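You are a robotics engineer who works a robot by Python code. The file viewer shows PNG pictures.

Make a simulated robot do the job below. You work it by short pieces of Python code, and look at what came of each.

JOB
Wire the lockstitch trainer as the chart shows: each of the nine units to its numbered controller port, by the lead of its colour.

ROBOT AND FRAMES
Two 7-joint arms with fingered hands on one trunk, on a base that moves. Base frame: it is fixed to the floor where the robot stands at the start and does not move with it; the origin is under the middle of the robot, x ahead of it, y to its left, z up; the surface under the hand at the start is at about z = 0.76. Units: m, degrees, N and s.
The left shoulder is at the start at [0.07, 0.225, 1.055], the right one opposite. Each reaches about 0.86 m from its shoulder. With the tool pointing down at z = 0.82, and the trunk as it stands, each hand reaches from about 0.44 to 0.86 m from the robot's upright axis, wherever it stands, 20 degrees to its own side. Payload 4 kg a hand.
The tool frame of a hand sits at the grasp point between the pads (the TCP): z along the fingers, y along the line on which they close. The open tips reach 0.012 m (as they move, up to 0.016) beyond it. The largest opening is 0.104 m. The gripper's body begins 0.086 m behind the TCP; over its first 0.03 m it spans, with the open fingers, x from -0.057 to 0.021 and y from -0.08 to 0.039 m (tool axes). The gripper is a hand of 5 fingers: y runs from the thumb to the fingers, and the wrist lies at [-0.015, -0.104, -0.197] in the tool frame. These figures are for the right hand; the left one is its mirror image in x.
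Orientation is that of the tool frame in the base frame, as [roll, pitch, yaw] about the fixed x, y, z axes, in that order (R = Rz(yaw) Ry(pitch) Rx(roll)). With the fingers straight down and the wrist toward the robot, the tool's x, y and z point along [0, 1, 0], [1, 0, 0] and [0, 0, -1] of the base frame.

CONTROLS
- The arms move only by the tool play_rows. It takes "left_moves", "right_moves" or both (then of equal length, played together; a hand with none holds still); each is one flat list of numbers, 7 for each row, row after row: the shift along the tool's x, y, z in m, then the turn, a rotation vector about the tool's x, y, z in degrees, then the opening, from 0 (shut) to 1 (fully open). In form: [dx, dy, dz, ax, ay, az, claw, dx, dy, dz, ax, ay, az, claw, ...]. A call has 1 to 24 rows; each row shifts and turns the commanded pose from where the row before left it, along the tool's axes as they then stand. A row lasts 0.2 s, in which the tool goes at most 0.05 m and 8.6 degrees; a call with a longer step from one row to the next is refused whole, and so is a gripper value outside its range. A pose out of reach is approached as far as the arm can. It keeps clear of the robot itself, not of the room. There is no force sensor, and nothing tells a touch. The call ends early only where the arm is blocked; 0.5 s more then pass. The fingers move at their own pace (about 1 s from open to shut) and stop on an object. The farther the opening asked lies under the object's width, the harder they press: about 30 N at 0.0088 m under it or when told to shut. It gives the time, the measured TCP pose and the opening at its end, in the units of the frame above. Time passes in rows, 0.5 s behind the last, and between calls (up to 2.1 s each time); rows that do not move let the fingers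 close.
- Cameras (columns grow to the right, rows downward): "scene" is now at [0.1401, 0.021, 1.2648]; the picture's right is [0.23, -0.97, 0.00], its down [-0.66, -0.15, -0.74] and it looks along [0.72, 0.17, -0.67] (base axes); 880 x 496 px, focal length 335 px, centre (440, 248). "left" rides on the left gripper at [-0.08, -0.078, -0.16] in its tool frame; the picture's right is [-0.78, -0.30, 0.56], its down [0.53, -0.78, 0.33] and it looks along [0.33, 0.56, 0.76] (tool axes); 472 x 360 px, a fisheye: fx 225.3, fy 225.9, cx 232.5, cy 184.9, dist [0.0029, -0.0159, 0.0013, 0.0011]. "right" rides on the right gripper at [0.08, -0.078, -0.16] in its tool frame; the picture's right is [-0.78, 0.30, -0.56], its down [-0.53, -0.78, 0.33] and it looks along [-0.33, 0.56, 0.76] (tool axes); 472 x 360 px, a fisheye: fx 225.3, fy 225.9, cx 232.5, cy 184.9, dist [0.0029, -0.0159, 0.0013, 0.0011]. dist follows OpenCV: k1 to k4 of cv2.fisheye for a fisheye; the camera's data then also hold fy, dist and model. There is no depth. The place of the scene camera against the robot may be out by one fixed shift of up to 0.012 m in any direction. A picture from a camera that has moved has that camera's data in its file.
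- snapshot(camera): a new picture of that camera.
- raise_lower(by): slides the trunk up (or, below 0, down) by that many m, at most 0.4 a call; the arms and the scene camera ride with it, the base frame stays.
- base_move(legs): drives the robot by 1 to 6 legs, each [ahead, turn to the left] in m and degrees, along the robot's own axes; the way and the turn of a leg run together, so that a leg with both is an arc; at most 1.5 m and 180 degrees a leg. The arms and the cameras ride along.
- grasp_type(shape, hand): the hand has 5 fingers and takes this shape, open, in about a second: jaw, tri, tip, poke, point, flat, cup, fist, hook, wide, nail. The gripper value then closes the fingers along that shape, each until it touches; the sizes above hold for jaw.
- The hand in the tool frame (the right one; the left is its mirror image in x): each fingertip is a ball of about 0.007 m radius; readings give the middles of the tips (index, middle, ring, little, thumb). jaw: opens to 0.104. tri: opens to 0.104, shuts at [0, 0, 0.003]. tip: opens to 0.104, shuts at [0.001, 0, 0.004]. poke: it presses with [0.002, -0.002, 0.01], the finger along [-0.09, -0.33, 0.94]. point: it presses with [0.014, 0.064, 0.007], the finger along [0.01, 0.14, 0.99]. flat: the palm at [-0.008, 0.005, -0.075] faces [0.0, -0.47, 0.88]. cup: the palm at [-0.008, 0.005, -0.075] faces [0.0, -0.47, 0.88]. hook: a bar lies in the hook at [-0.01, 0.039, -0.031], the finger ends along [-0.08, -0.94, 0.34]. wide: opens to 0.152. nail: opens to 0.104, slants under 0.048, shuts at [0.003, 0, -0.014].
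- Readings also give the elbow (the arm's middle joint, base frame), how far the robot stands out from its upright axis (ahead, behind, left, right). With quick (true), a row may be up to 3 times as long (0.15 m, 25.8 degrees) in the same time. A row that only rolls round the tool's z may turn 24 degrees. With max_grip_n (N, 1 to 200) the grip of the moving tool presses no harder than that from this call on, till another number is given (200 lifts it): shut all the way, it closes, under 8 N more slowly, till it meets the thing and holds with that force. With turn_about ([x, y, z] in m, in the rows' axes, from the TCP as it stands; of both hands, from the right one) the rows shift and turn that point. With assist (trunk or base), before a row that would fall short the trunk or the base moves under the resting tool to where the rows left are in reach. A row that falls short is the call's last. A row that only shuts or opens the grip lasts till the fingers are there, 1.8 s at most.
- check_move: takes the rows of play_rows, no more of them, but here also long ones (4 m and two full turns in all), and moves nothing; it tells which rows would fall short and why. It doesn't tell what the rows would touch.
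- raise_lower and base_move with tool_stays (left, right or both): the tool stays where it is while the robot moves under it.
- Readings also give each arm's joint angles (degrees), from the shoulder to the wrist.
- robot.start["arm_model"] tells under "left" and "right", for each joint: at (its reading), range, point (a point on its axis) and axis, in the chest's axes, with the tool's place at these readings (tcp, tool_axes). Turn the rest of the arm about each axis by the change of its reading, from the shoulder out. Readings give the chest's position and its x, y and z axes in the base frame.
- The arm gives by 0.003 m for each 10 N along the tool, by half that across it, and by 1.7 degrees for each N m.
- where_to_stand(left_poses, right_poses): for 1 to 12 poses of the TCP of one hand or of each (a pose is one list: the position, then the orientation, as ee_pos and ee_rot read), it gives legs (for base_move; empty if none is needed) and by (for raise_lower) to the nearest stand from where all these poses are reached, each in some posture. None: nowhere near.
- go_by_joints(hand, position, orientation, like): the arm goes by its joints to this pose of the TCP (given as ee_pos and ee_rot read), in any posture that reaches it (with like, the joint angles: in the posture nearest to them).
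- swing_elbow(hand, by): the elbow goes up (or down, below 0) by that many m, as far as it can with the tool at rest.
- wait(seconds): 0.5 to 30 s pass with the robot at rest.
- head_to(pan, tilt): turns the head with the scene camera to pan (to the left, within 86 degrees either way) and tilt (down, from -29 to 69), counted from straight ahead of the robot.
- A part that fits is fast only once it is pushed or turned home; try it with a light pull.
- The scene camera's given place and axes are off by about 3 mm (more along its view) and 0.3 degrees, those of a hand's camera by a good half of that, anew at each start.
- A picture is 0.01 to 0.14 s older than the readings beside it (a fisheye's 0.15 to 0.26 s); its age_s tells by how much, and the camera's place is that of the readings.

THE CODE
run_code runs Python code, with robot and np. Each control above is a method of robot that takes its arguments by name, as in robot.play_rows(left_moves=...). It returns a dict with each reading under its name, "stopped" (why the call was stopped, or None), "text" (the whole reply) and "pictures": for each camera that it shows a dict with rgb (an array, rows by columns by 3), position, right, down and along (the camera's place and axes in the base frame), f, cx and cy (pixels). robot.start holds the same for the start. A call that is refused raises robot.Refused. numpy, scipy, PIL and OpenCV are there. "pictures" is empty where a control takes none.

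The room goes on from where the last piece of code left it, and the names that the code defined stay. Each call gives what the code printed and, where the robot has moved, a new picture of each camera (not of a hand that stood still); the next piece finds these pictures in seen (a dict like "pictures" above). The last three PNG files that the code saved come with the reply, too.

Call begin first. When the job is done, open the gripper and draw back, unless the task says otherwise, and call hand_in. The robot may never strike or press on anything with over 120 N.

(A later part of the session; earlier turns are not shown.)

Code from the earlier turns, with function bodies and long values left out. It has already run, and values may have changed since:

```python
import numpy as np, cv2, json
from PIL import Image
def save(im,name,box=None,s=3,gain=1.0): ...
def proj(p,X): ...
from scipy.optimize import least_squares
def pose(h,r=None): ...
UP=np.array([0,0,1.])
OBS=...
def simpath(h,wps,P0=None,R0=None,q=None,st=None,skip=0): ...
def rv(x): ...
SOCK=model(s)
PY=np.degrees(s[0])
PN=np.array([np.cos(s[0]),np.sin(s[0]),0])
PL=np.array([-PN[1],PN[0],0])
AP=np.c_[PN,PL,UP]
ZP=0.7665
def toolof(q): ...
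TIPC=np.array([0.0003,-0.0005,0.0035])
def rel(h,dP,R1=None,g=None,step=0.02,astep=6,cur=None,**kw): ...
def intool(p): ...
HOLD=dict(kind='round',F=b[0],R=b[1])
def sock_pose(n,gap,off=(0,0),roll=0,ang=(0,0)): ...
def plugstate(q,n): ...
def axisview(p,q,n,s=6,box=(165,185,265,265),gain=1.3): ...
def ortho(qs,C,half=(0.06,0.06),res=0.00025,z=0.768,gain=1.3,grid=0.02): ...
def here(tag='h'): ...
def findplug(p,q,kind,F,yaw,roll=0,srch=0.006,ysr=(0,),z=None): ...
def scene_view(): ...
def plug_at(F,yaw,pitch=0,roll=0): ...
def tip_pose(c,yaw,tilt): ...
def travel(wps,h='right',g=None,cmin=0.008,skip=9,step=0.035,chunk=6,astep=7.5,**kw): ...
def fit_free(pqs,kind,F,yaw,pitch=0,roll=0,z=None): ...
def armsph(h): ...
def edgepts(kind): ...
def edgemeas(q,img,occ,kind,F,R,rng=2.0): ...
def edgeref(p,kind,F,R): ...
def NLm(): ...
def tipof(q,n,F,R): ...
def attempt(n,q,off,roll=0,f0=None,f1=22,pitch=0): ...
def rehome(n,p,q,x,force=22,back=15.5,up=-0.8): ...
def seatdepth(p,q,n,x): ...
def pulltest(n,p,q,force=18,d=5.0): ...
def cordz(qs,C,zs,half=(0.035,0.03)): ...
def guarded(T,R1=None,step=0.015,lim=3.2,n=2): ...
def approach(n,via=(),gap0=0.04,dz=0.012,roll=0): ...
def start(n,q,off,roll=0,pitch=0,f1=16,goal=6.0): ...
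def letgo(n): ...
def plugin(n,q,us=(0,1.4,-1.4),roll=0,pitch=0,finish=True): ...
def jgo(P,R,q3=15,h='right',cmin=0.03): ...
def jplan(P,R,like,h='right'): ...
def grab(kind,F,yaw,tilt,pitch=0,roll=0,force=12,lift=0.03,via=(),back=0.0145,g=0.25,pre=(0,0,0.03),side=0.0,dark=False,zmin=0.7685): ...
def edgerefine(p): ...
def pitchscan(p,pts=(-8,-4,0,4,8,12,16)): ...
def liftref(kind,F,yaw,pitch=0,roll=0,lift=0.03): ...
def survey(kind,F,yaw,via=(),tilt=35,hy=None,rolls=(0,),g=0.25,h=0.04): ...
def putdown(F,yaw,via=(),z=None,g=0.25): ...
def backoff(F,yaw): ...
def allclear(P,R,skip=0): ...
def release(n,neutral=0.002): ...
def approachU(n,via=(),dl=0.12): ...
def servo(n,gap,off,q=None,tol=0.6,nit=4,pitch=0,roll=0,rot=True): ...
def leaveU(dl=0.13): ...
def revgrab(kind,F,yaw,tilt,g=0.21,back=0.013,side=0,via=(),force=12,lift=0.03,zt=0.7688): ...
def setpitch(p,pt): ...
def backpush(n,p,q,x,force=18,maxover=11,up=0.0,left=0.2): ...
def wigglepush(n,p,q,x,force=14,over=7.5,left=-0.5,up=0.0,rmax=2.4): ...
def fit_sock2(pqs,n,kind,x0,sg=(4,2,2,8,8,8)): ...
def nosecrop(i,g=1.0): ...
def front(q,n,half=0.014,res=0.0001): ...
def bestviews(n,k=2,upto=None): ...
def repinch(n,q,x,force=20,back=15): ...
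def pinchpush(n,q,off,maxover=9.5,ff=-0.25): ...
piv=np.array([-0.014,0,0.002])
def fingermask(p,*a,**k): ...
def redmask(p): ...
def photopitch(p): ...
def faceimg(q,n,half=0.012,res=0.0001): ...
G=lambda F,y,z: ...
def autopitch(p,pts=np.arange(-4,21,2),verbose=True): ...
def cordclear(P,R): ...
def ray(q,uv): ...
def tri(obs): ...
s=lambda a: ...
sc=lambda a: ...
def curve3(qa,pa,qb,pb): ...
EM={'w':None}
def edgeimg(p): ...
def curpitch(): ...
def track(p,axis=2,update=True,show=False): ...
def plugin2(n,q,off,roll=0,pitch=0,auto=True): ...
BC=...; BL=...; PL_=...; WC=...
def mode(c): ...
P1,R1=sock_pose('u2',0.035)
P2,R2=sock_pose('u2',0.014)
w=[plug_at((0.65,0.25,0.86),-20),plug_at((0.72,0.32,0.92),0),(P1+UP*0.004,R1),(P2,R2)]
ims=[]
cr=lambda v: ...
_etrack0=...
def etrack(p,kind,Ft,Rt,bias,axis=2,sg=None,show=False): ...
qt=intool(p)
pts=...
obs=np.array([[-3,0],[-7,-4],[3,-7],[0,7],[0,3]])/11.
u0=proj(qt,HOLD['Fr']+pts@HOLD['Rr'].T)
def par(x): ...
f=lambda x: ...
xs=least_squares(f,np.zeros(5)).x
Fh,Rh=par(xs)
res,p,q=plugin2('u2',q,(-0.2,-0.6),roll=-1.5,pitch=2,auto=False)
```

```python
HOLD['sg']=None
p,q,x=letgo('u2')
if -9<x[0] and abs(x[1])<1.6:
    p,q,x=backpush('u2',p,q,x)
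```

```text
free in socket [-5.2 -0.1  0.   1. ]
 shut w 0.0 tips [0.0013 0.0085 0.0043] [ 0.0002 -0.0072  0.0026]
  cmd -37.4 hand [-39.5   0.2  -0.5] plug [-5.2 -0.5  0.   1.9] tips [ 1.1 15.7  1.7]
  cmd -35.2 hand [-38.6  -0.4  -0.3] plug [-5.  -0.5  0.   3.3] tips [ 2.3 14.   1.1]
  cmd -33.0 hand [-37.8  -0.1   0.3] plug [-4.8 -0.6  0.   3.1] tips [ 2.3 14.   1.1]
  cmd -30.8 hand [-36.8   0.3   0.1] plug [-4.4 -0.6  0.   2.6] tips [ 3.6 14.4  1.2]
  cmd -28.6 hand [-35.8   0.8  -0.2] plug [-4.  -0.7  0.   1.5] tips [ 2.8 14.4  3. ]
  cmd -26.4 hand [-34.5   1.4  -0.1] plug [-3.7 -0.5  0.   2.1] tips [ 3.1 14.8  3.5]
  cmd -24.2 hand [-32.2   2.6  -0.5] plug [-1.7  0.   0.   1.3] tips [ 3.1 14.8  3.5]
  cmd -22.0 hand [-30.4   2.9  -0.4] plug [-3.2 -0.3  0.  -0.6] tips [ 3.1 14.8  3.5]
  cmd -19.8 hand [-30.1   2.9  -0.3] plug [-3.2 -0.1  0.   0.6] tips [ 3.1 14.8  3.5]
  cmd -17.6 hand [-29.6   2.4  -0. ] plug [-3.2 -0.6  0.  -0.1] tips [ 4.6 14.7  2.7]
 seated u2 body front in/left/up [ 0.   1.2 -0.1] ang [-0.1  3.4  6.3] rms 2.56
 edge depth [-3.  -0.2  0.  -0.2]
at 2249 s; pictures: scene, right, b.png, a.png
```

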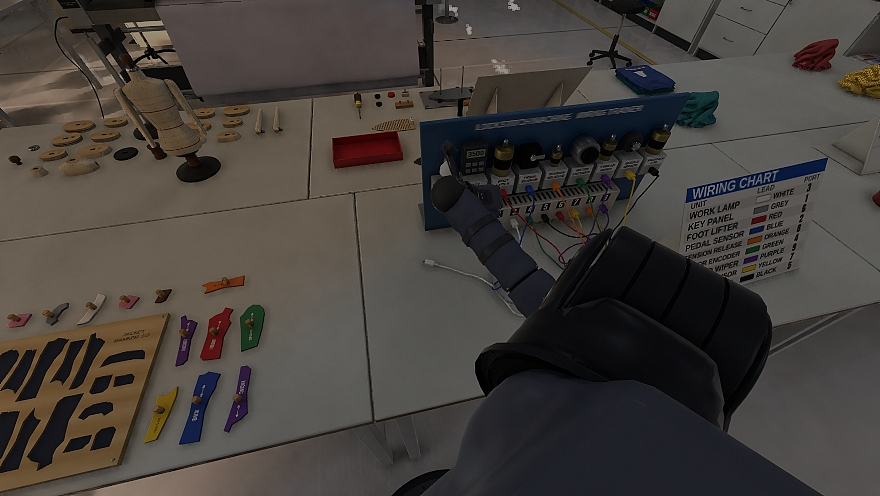

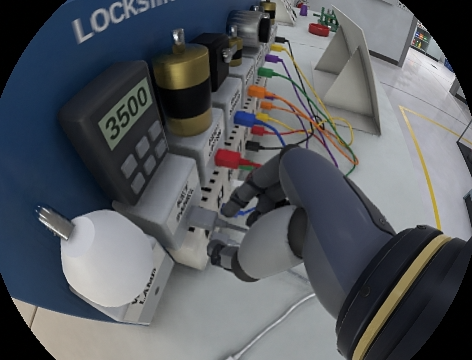

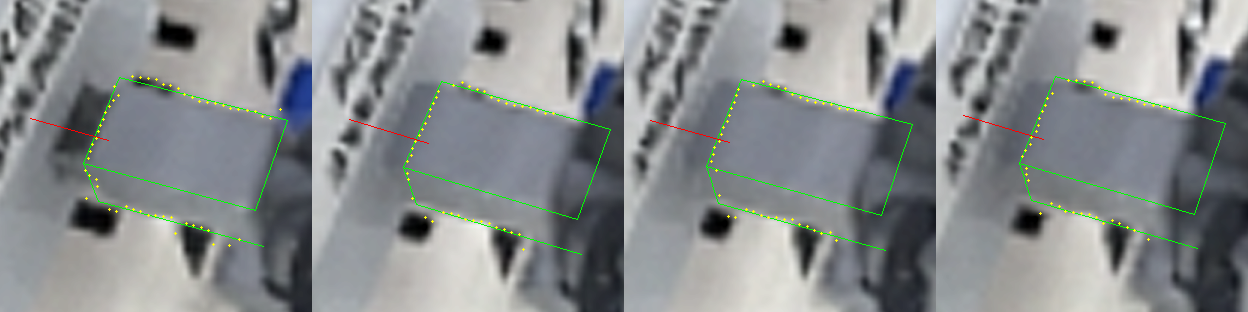

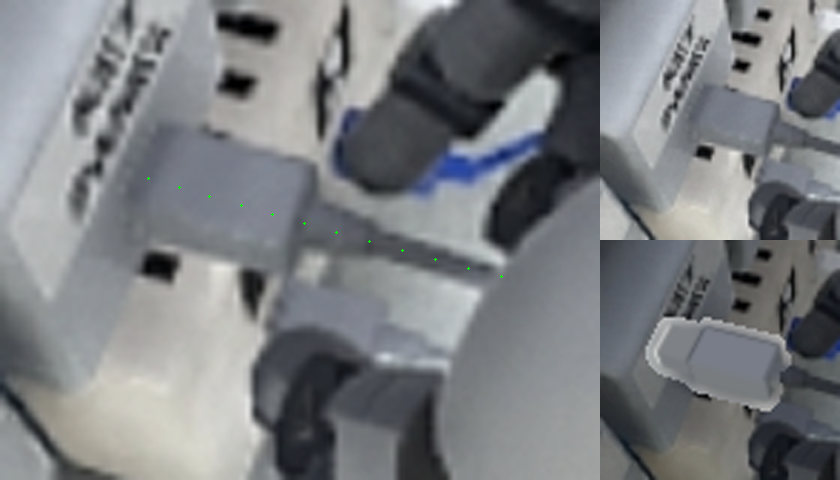

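```python
print(pulltest('u2',p,q))
```

```text
shut w 0.0093 tips [0.0023 0.0125 0.0038] [ 0.0002 -0.0116  0.0029]
 pull: before 4.6 under pull 6.3, hand -19.2 (cmd -20.8)
 seated u2 body front in/left/up [ 1.4 -2.7  0.1] ang [-2.6 -3.2 -1.1] rms 2.83
True
at 2260 s; pictures: scene, right, a.png
```

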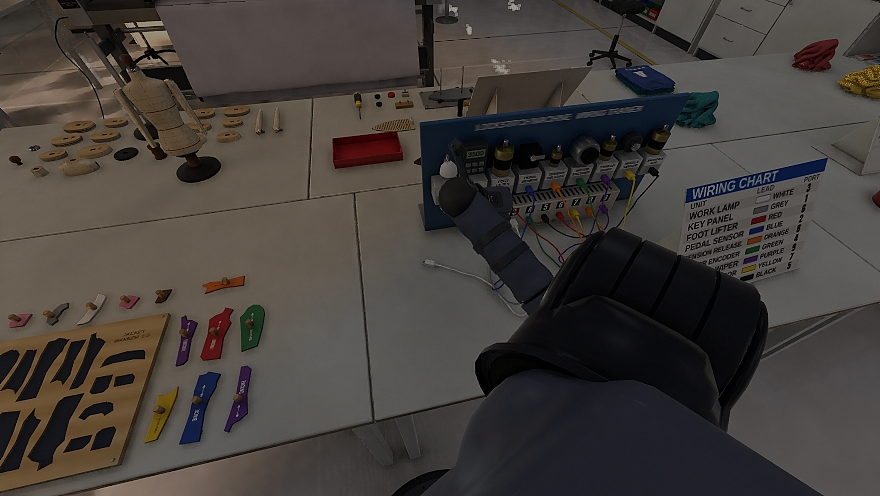

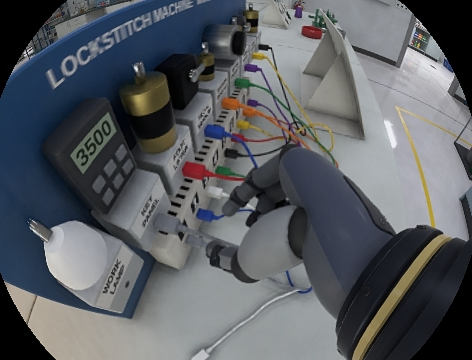

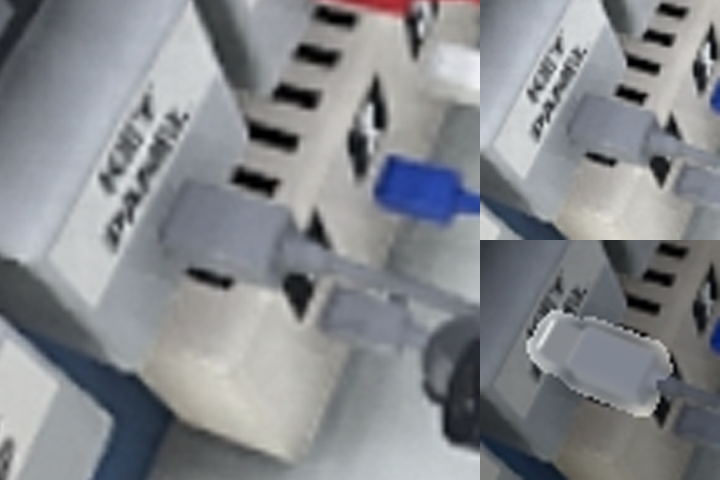

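```python
EM['w']=None
P,R=pose('right')
travel([(P+UP*0.012-PN*0.03+PL*0.02,R),tip_pose((0.70,0.46,0.94),25,35),tip_pose((0.68,0.50,0.88),50,35)]); p1,q1=here('o1')
qs=scene_view(); save(qs['rgb'],'c.png',(360,160,640,340),4,1.5)
Image.fromarray(ortho([q1],(0.72,0.44),(0.14,0.16),0.0004,grid=0.05,gain=1.1)).save('b.png'); save(p1['rgb'],'a.png',None,2,1.15)
```

```text
travel err [-1.6 -1.  -0.8] q [-17, 29, -1, 116, -16, -70, 112] clear (0.139, 'lamp', 10)
 loc sc n 19 shift [ 0.1  0.  -0.3] [ 0.02 -0.01 -0.02] sd [1.76 1.52 1.71] res 0.07
at 2264 s; pictures: scene, right, c.png, b.png, a.png
```

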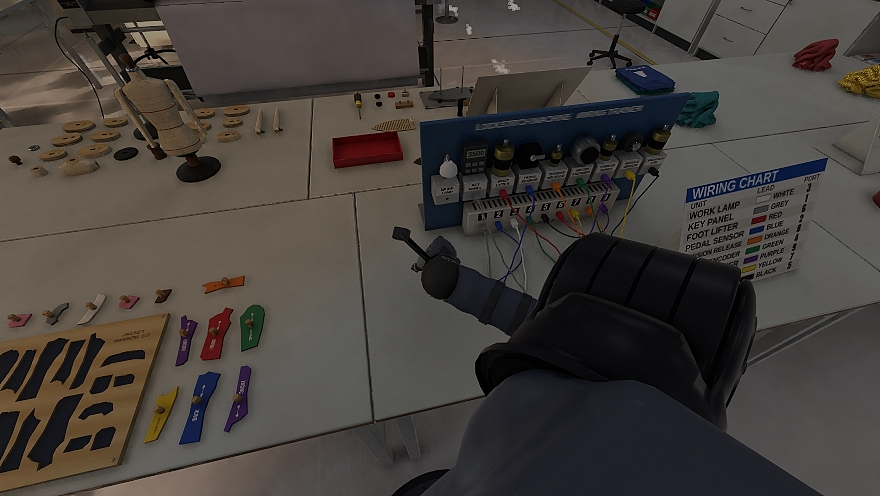

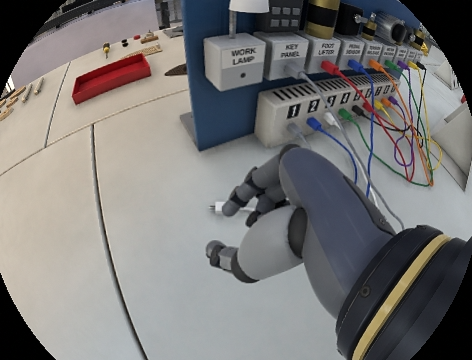

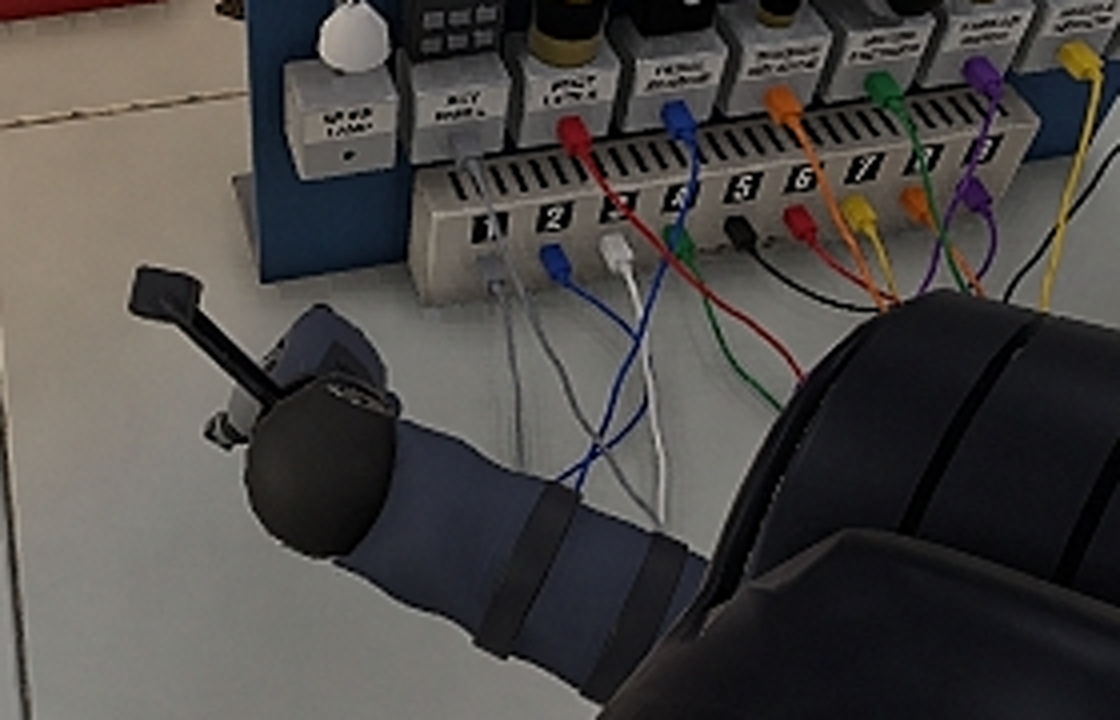

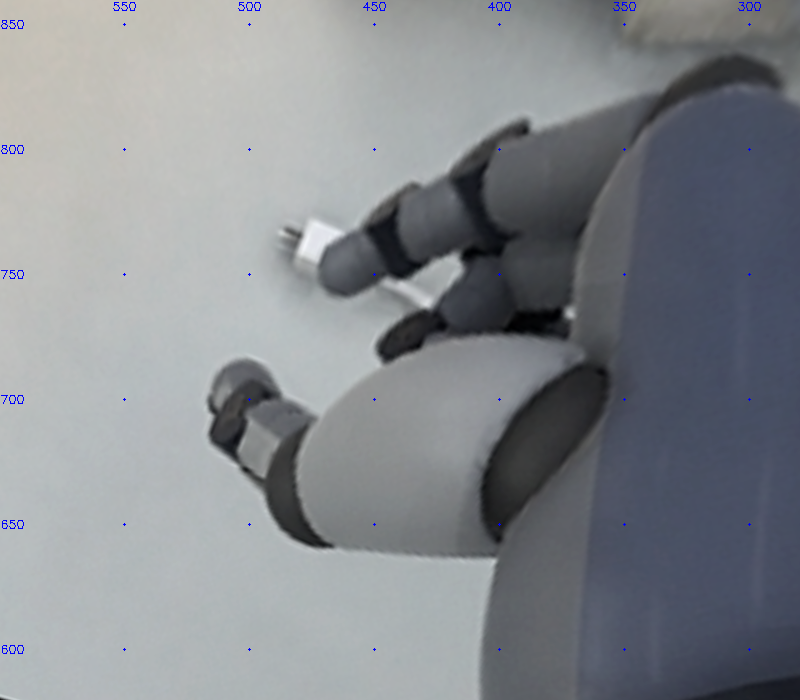

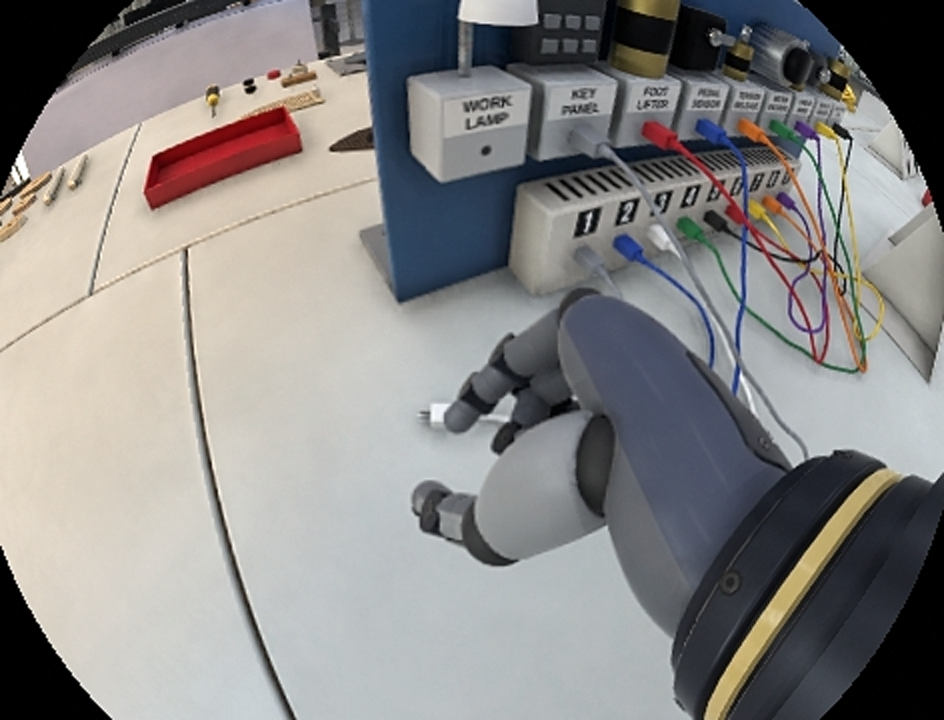

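```python
travel([tip_pose((0.58,0.40,0.93),55,30),tip_pose((0.50,0.26,0.90),65,25)]); p1,q1=here('o1')
qs=scene_view(); save(qs['rgb'],'c.png',(360,160,640,340),4,1.5)
save(p1['rgb'],'a.png',(20,0,320,280),3.6,1.15)
Image.fromarray(ortho([q1],(0.68,0.34),(0.18,0.22),0.00045,grid=0.05,gain=1.1,z=0.764)).save('b.png')
```

```text
travel err [3.5 0.5 2.6] q [-67, 2, 43, 132, 31, -34, 52] clear (0.178, 'table', 9)
 loc sc n 19 shift [ 0.2  0.2 -0.4] [ 0.01 -0.   -0.02] sd [1.74 1.51 1.7 ] res 0.06
at 2268 s; pictures: scene, right, c.png, a.png, b.png
```

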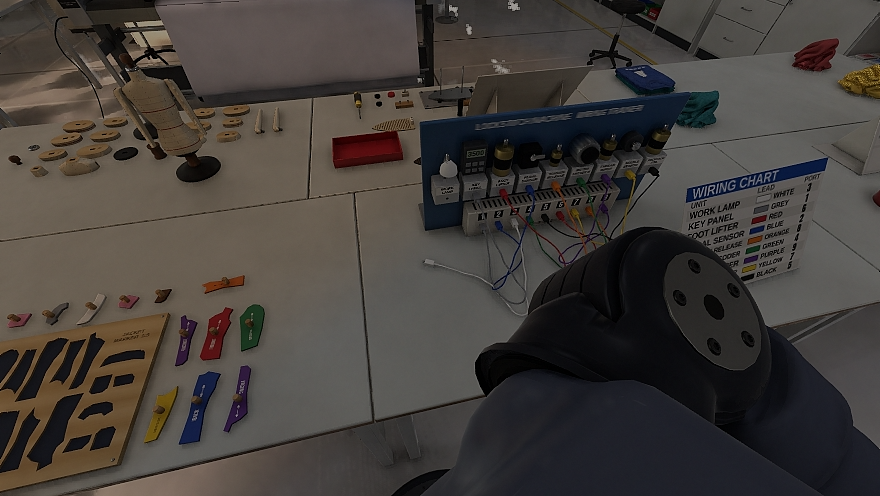

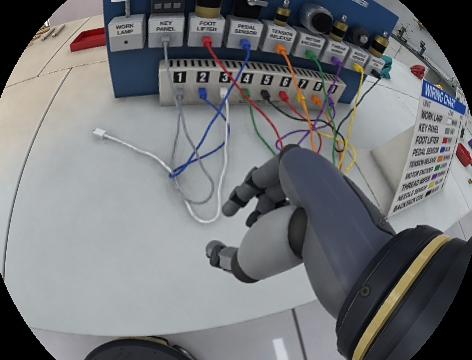

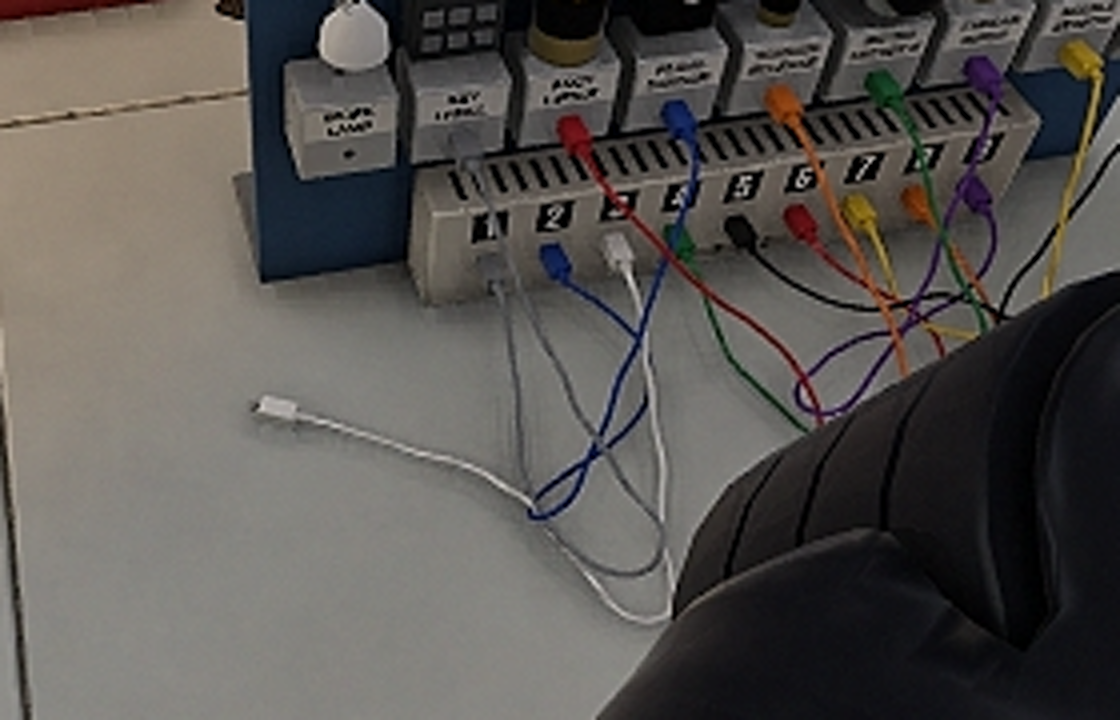

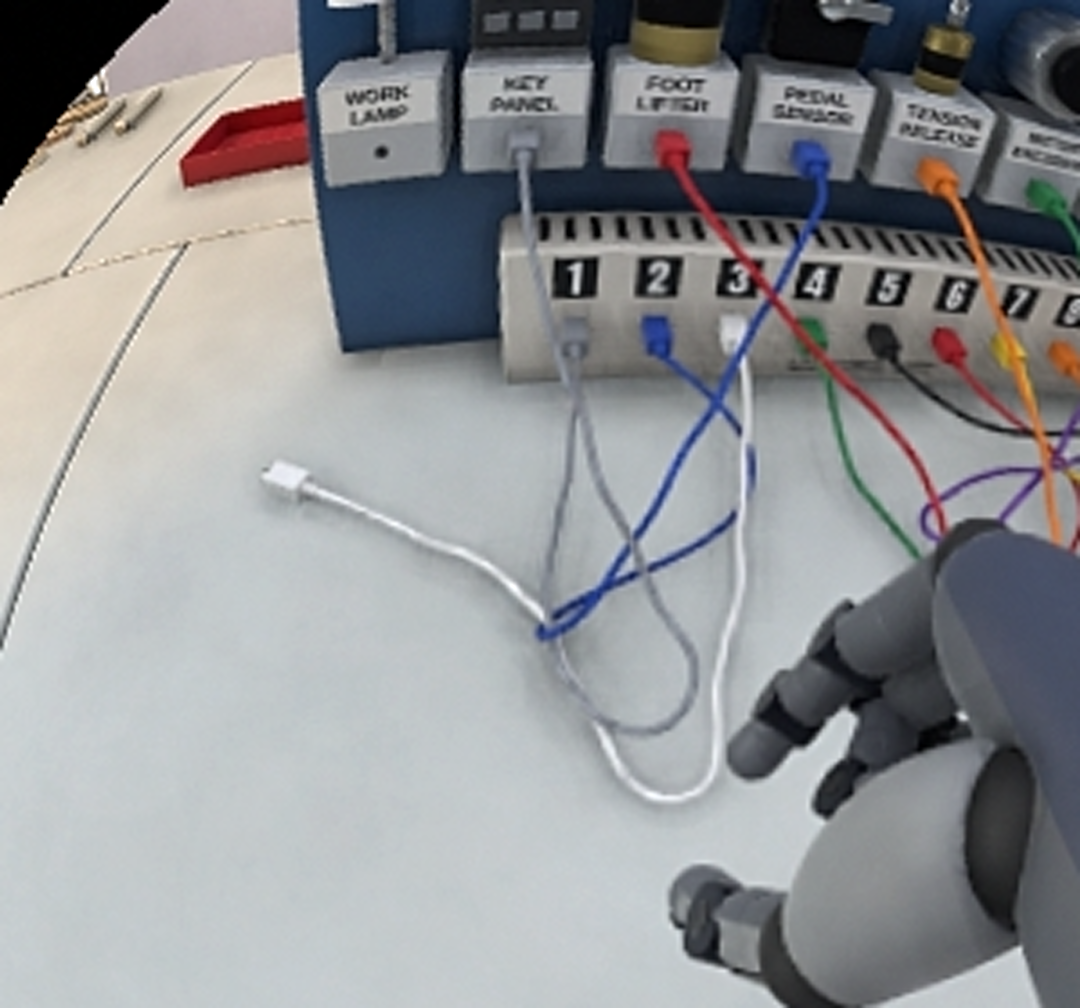

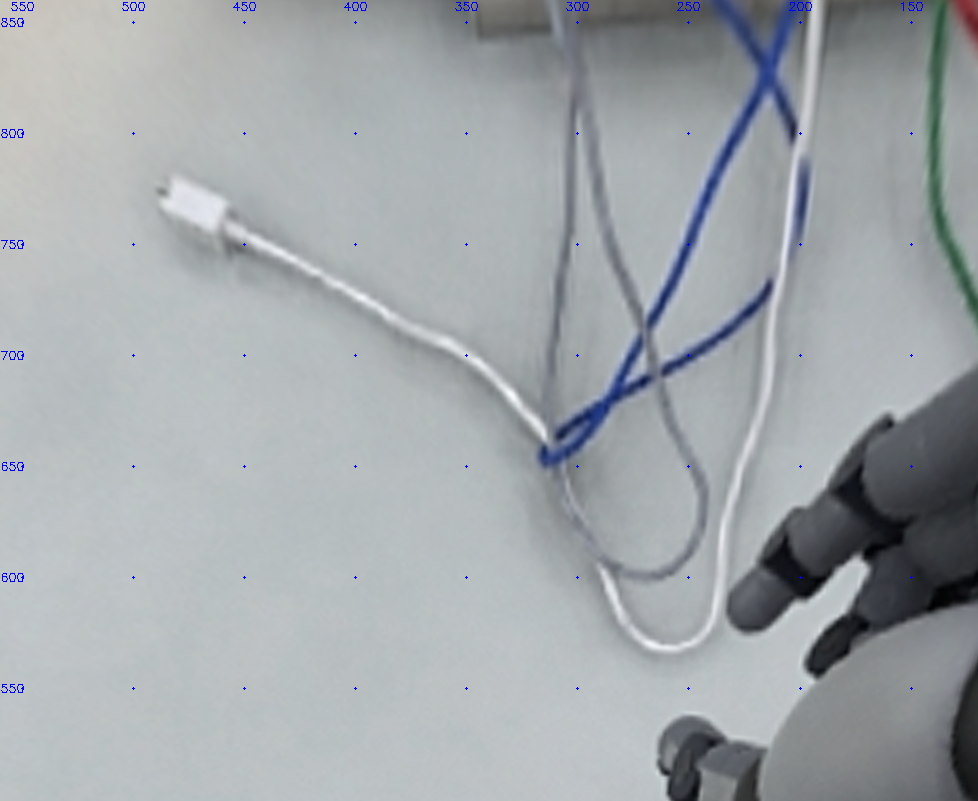

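```python
print(OBS['lamp'])
for t in (30,34,38):
    for d in ((0,0),(0.010,0.02),(0.02,0.012),(0.03,0.02),(0.055,0.03)):
        P,R=tip_pose(SOCK['u1']-PN*(0.016+d[0])+UP*(0.003+d[1]),PY,t); print(t,d,allclear(P,R,9).get('lamp'),allclear(P,R,0).get('lamp'))
F0=(0.767,0.481)
pqs=survey('round',F0,66,hy=58,tilt=38,via=[tip_pose((0.62,0.40,0.90),60,33)])
F,yw,im=findplug(*pqs[1],'round',F0,66,ysr=(-6,0,6))
x,ims=fit_free(pqs,'round',F,yw); x2,_=fit_free(pqs,'side',F,yw,z=0.7675); Image.fromarray(np.hstack(ims)).save('c.png'); print([q.get('n') for p,q in pqs])
```

```text
(array([0.8335, 0.4086, 1.0332]), array([[ 0.9969, -0.0787,  0.    ],
       [ 0.0787,  0.9969,  0.    ],
       [ 0.    ,  0.    ,  1.    ]]), array([0.021, 0.021, 0.02 ]))
30 (0, 0) (0.014, 10) (0.014, 3)
30 (0.01, 0.02) (0.024, 10) (0.017, 3)
30 (0.02, 0.012) (0.034, 10) (0.027, 3)
30 (0.03, 0.02) (0.044, 10) (0.036, 3)
30 (0.055, 0.03) None (0.054, 2)
34 (0, 0) (0.02, 10) (0.019, 3)
34 (0.01, 0.02) (0.03, 10) (0.021, 3)
34 (0.02, 0.012) (0.04, 10) (0.032, 3)
34 (0.03, 0.02) (0.05, 10) (0.041, 3)
34 (0.055, 0.03) None (0.057, 2)
38 (0, 0) (0.026, 10) (0.024, 3)
38 (0.01, 0.02) (0.035, 10) (0.026, 3)
38 (0.02, 0.012) (0.045, 10) (0.036, 3)
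38 (0.03, 0.02) (0.055, 10) (0.044, 2)
38 (0.055, 0.03) None (0.059, 2)
 travel err [-1.7  0.5 -3.1] q [-19, 11, 22, 103, -2, -41, 78] clear (0.078, 'table', 9)
 travel err [ 0.7 -0.4  1. ] q [-14, 16, 23, 94, 1, -37, 76] clear (0.067, 'table', 9)
 plug [764.1 479.1  65.5] sd [0.13 0.11 0.43] rms 1.29
 free fit [763.6 478.6 767.2  63.9   3.6  -2.1] sd [0.3 0.1 0.5 0.4 0.7 0.9] rms 1.18
 free fit [763.8 477.8 766.3  63.3   6.1  -8.7] sd [0.2 0.1 0.4 0.4 0.6 0.8] rms 1.42
[11, 9]
at 2274 s; pictures: scene, right, b.png, c.png
```

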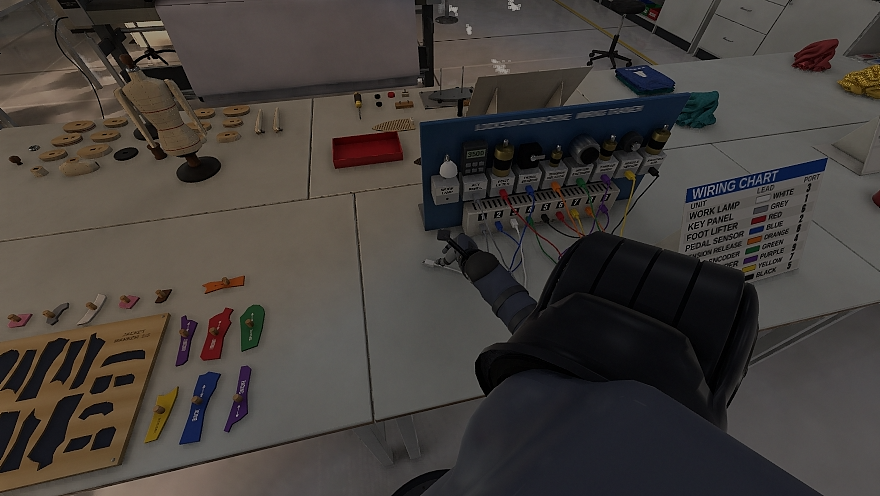

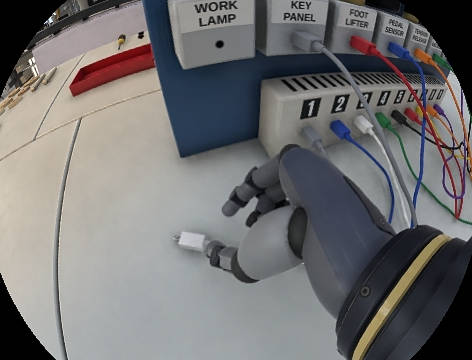

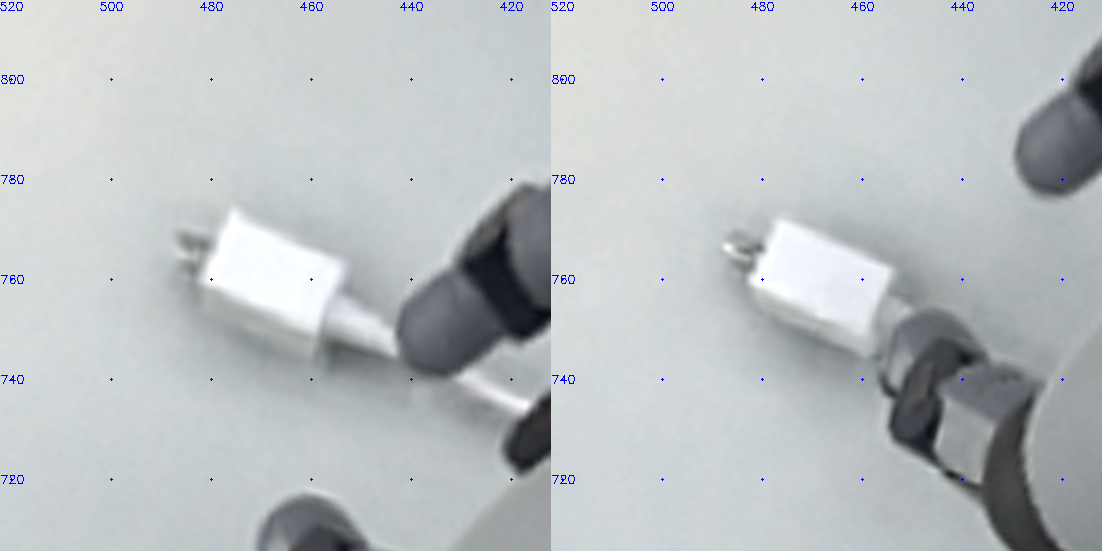

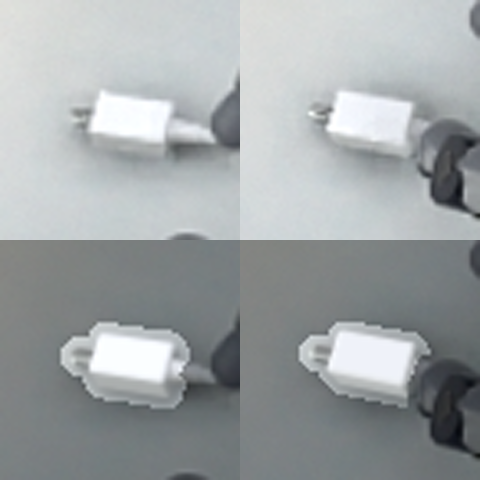

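```python
r=grab('round',np.array([0.7638,0.4788,ZP]),64.5,40,g=0.23,back=0.017,force=14,zmin=0.768)
if r:
    p,q=r; PL_=p; HOLD['sg']=None; autopitch(p)
    P1,R1=sock_pose('u1',0.035); P2,R2=sock_pose('u1',0.014)
    w1=[plug_at((0.805,0.60,0.80),62)]; w=[plug_at((0.765,0.51,0.87),35,-6),plug_at((0.775,0.43,0.915),12,-2),(P1,R1),(P2,R2)]
    print(simpath('right',w1+w,skip=0),simpath('right',w1+w,skip=9))
    travel(w1,step=0.02); travel(w,step=0.03,chunk=8)
    p,q=here('pre'); F,R,inf,im=track(p,show=True); print(inf); plugstate(q,'u1'); pt,_=autopitch(p); _,c=photopitch(p)
    cr=lambda v:np.clip(cv2.resize(v['rgb'][205:250,186:246],None,fx=10,fy=10,interpolation=cv2.INTER_CUBIC)*1.0,0,255).astype(np.uint8)
    Image.fromarray(np.hstack([cr(PL_),cr(p)])).save('b.png')
    Image.fromarray(np.hstack([axisview(p,q,'u1',4,(160,170,280,290),1.1),cv2.resize(im,(480,480)),c[2]])).save('c.png')
```

```text
travel err [-0.9  2.   2. ] q [-12, 21, 16, 85, 8, -29, 74] clear (0.042, 'table', 9)
 refit [764.  479.2  65.7] rms 1.62
 off [-1.  -0.5  1.5]
 off [ 0.1 -1.4 -0.3]
 shut w 0.0172 tips [0.0004 0.0117 0.0032] [ 0.0011 -0.0117  0.0023]
 refit [765.9 478.3  65.4] rms 1.82
 tips rel. plug [[-18.0, -11.3, 1.8], [-18.2, 12.1, 2.8]]
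 in hand d [ 0.8  0.8 -0.   0.1  0.2  1.5] sd [0.1 0.1 0.1 0.5 0.3 0.4] rms 2.16
 edge refine [-1.   0.5 -0.2] 0.38
 bias [-0.4 -0.4 -0.5 -0.4 -1.6]
 hold F [12.9 -1.1 16.1] tilt 40.5
 autopitch 0.5 rms 0.16 yaw -0.2 skew 0.7 | 0.26 0.18 0.16 0.18 0.21 0.24 0.28 0.32 0.36 0.42 0.42 0.42 0.40
{'ok': np.True_, 'margin': 9, 'jump': 7, 'clear': (0.03, 'table', 1), 'q': array([ 19.,  -7.,  38.,  96., -57., -70., 103.])} {'ok': np.True_, 'margin': 9, 'jump': 7, 'clear': (0.054, 'table', 9), 'q': array([ 19.,  -7.,  38.,  96., -57., -70., 103.])}
 travel err [ 0.9 -0.5  0. ] q [6, 12, 10, 77, -13, -36, 85] clear (0.056, 'table', 9)
 travel err [-2.4  0.4  0.9] q [9, 14, 16, 96, -38, -89, 120] clear (0.056, 'lamp', 10)
{'slip': [0.3, -0.1], 'pitchup': np.float64(-0.0), 'yaw': np.float64(-2.5), 'rms': 0.17, 'n': 29, 'skew': 2.6}
 tip in/left/up [-15.7   0.1   0.7] yaw/pitch/roll [-2.5  0.2  0.1]
 autopitch -0.1 rms 0.15 yaw -2.7 skew 2.6 | 0.17 0.23 0.17 0.15 0.43 0.50 0.52 0.60 0.63 0.66 0.69 0.73 0.73
 in hand d [ 0.3 -0.4 -0.2  7.2  3.1 -1.6] sd [0.2 0.2 0.4 1.5 0.7 0.7] rms 2.58
 photo: roll 7.3 pitchup -3.0 yaw -4.1
at 2289 s; pictures: scene, right, a.png, b.png, c.png
```

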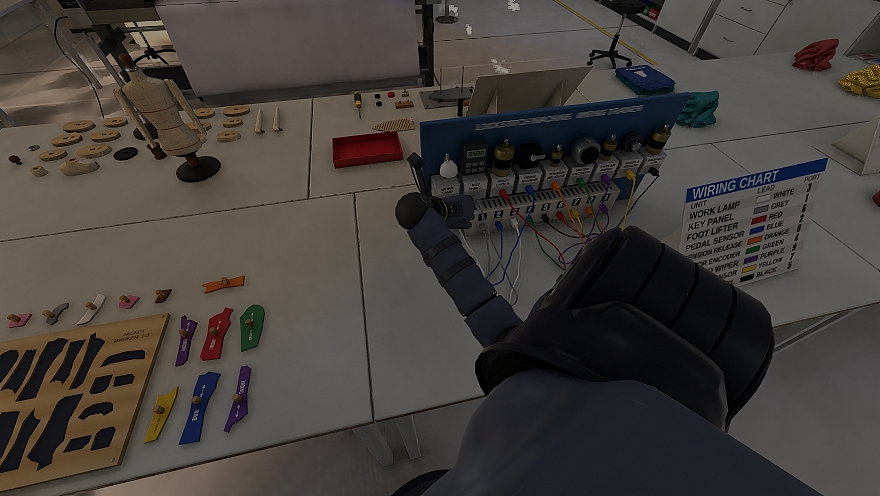

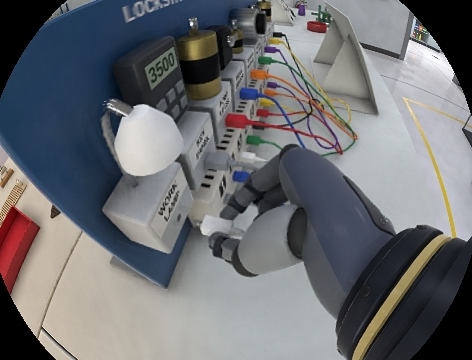

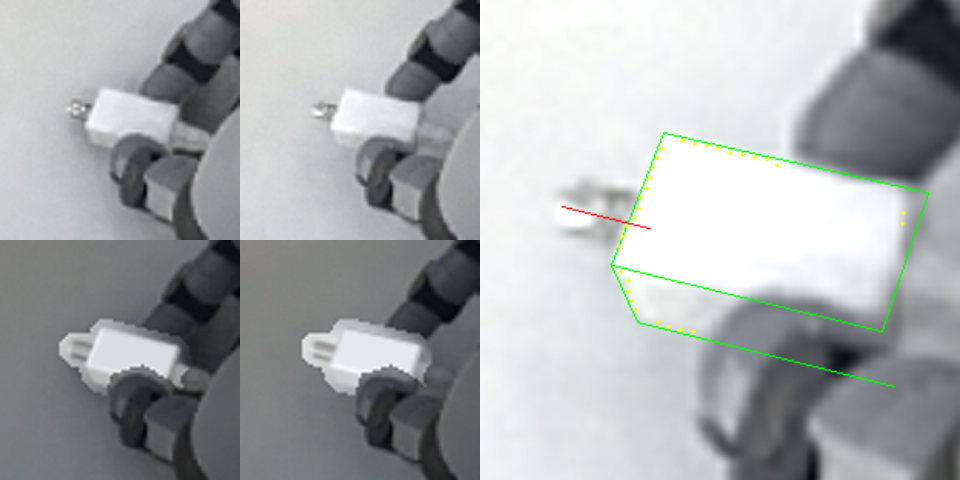

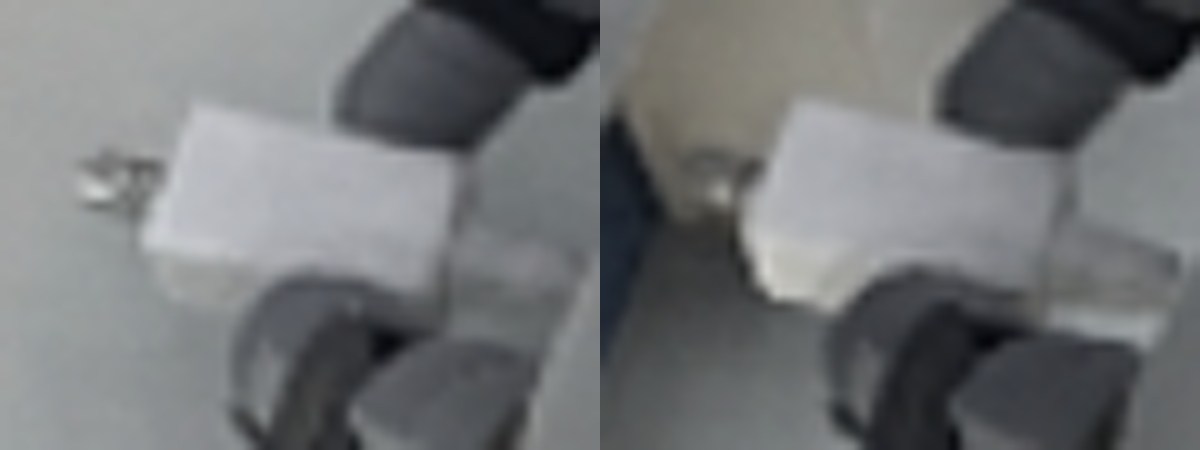

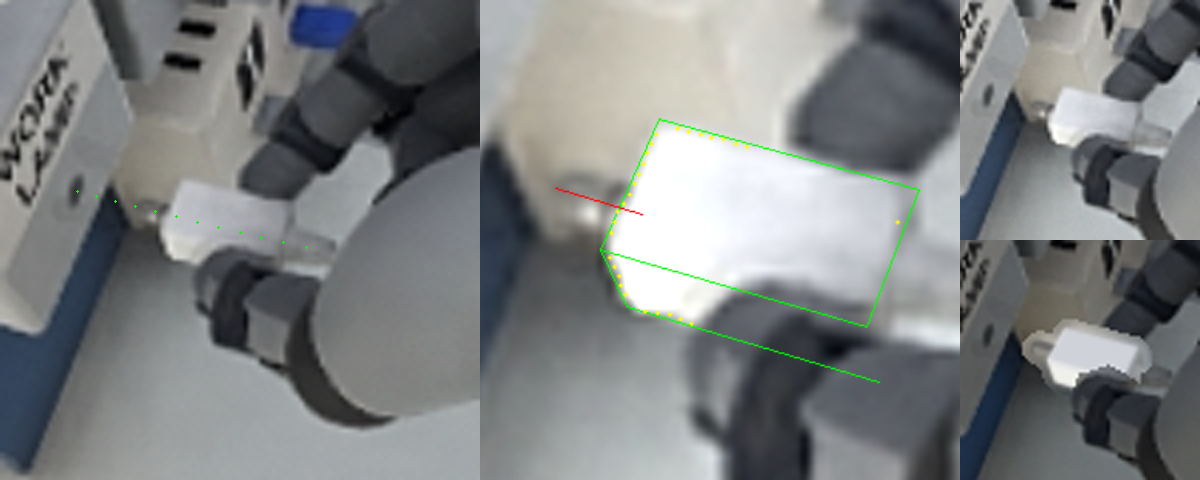

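```python
setpitch(p,1); HOLD['sg']=(2.0,0.6,3)
res,p,q=plugin2('u1',q,(-0.1,-0.3),pitch=1.5,auto=False); print(res,allclear(*pose('right'),2))
```

```text
pitch 1 yaw -2.4 tilt 39.5
  servo tip [-4.6 -0.2 -0.8] ang 0.2 lm 6 {'slip': [0.1, -0.1], 'pitchup': 1.0, 'yaw': -2.1, 'rms': 0.18, 'n': 29.0, 'skew': 2.4} (0.043, 'lamp', 10)
  servo tip [-2.   0.  -0.9] ang 0.4 lm 7 {'slip': [0.7, -0.5], 'pitchup': 1.0, 'yaw': -2.6, 'rms': 0.23, 'n': 26.0, 'skew': 0.6} (0.041, 'lamp', 10)
  in -0:-1.0/-1.6(-0.6,-1.5)y-1 2:1.8/1.2(0.3,0.7)y-3 4:3.2/2.2(0.9,1.3)y-2 6:3.6/2.7(0.2,0.4)y-2 9:5.8/4.3(-0.2,-1.3)y-4 11:6.4/4.7(0.1,-0.7)y-3 14:7.7/5.3(0.1,-0.1)y-3 {'slip': [-1.7, 0.3], 'pitchup': np.float64(1.0), 'yaw': np.float64(-2.6), 'rms': 0.52, 'n': 25, 'skew': 2.0}
 state [ 5.3  0.1 -0.1] {'slip': [-1.7, 0.2], 'pitchup': np.float64(1.0), 'yaw': np.float64(-2.5), 'rms': 0.52, 'n': 25, 'skew': 2.0}
in {'units': (0.024, 2), 'lamp': (0.026, 3)}
at 2300 s; pictures: scene, right, c.png, a.png
```

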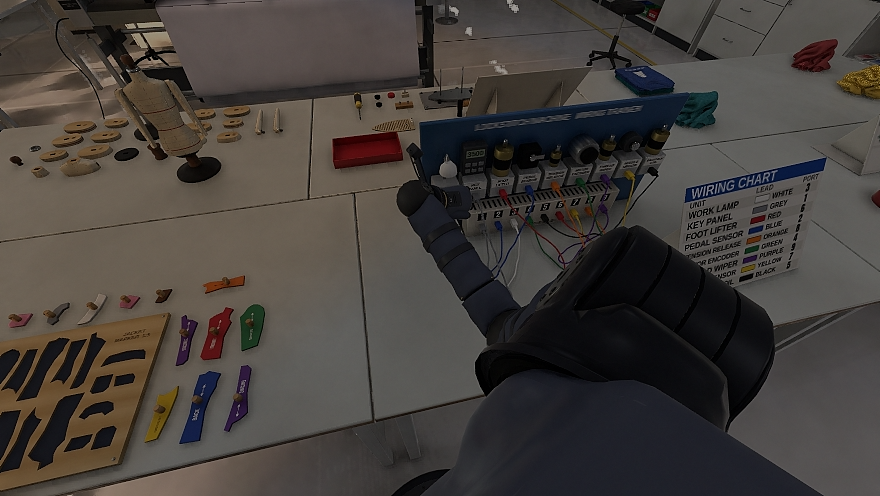

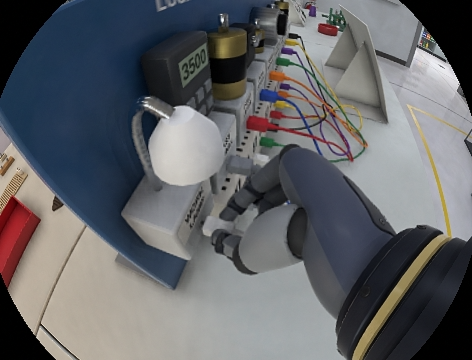

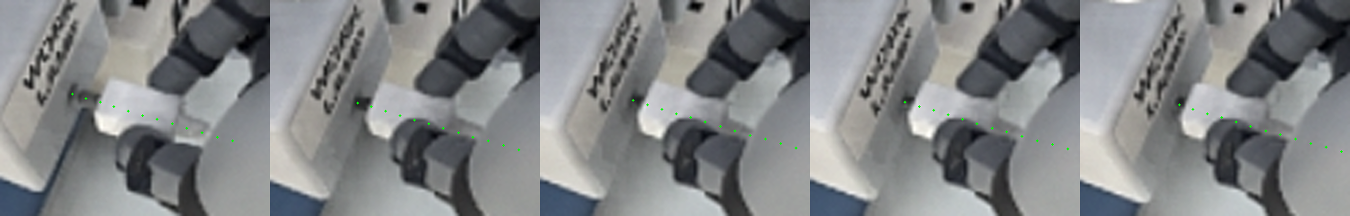

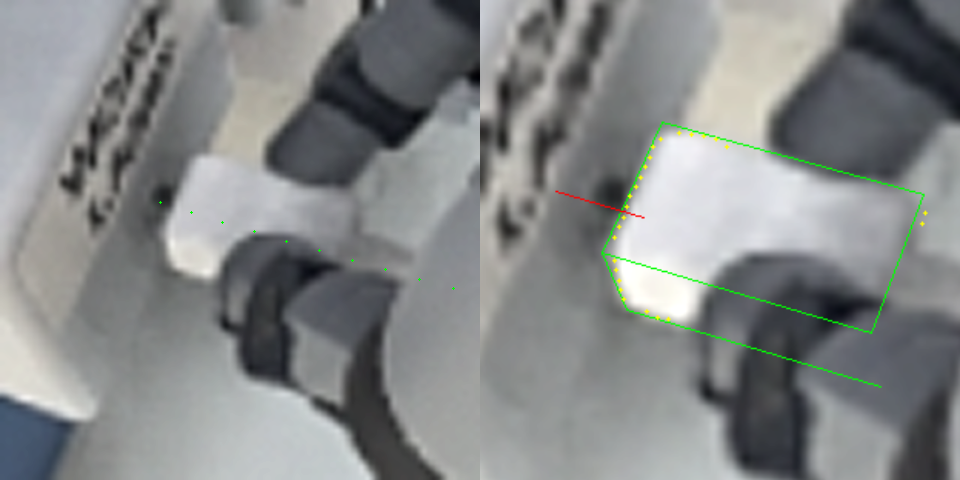

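```python
ims=[]
for k in range(2):
    rel('right',PN*0.0024,step=0.0015,max_grip_n=18); HOLD['c']+=2.4
    p,q=here('m'); F,R,inf,im=track(p,show=True); e=tipof(q,'u1',F,R); t=np.array(p['tips'])*1000
    print(np.round(e,1),inf,np.round(t[0]-t[4],1)); ims+=[axisview(p,q,'u1',5,(175,190,255,270),1.2)]
    if e[0]>7.5 or (t[0]-t[4])[1]<21: break
h=(toolof(q)[0]+toolof(q)[1]@TIPC-SOCK['u1'])@AP*1000; print(h)
Image.fromarray(np.hstack(ims)).save('a.png')
```

```text
[ 9.9 -0.  -0.5] {'slip': [-0.9, 0.0], 'pitchup': np.float64(1.0), 'yaw': np.float64(-3.6), 'rms': 0.4, 'n': 27, 'skew': 1.3} [ 0.2 20.1  0.4]
[-16.2086   0.0672   1.7621]
at 2302 s; pictures: scene, right, a.png
```

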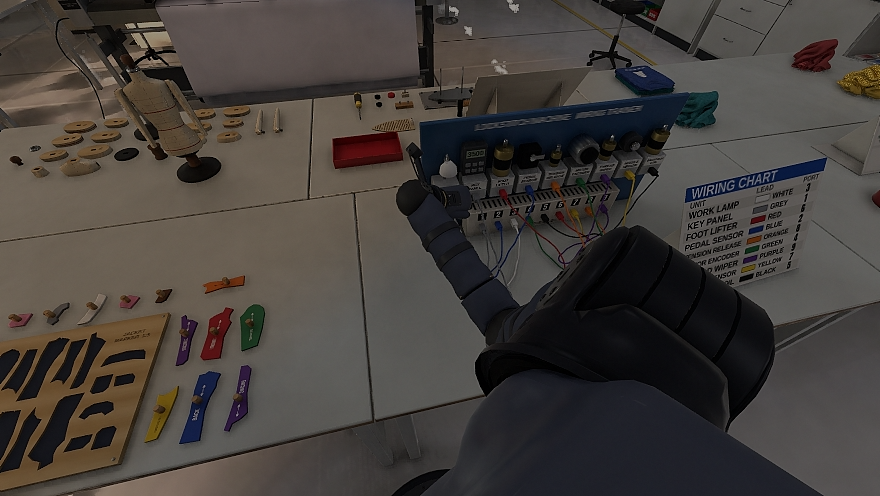

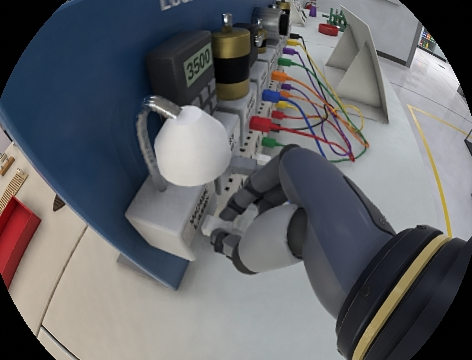

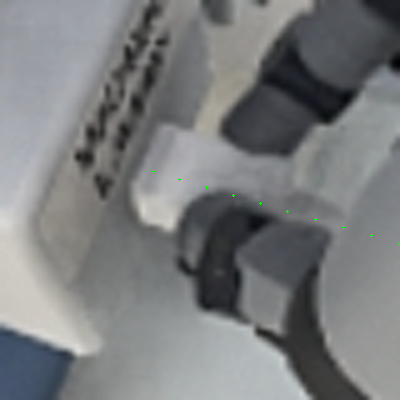

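```python
HOLD['sg']=None; HOLD['over']=HOLD['c']-10.9; print(HOLD['over'])
p,q,x=letgo('u1')
if x[0]>-2.5:
    p,q,x=backpush('u1',p,q,x); ok=x[0]>-1.5 and pulltest('u1',p,q); print(ok)
```

```text
5.290321316140707
 free in socket [ 0.5  0.5  0.  -1.1]
 shut w 0.0 tips [0.0018 0.0062 0.0039] [ 0.0008 -0.0092  0.0028]
  cmd -32.0 hand [-34.   -0.7   0.6] plug [ 0.6  0.2  0.  -0.5] tips [ 2.2 15.1  1.9]
  cmd -29.8 hand [-33.5  -0.6   0.3] plug [ 0.4  0.3  0.  -0.7] tips [ 2.2 15.1  1.9]
  cmd -27.6 hand [-33.   -0.2   0.7] plug [ 0.4  0.3  0.  -0.9] tips [ 2.8 15.3  0.4]
 seated u1 body front in/left/up [-0.2  0.4  0.1] ang [-0.9 -1.3  6.5] rms 2.34
 edge depth [ 0.1  0.5  0.  -1.2]
 shut w 0.0107 tips [0.0014 0.0098 0.0037] [ 0.0005 -0.0142  0.0036]
 pull: before 0.2 under pull 0.2, hand -18.3 (cmd -20.8)
 seated u1 body front in/left/up [-0.3  0.2 -0.1] ang [ 0.3 -0.6  3.5] rms 2.56
True
at 2326 s; pictures: scene, right, b.png, a.png
```

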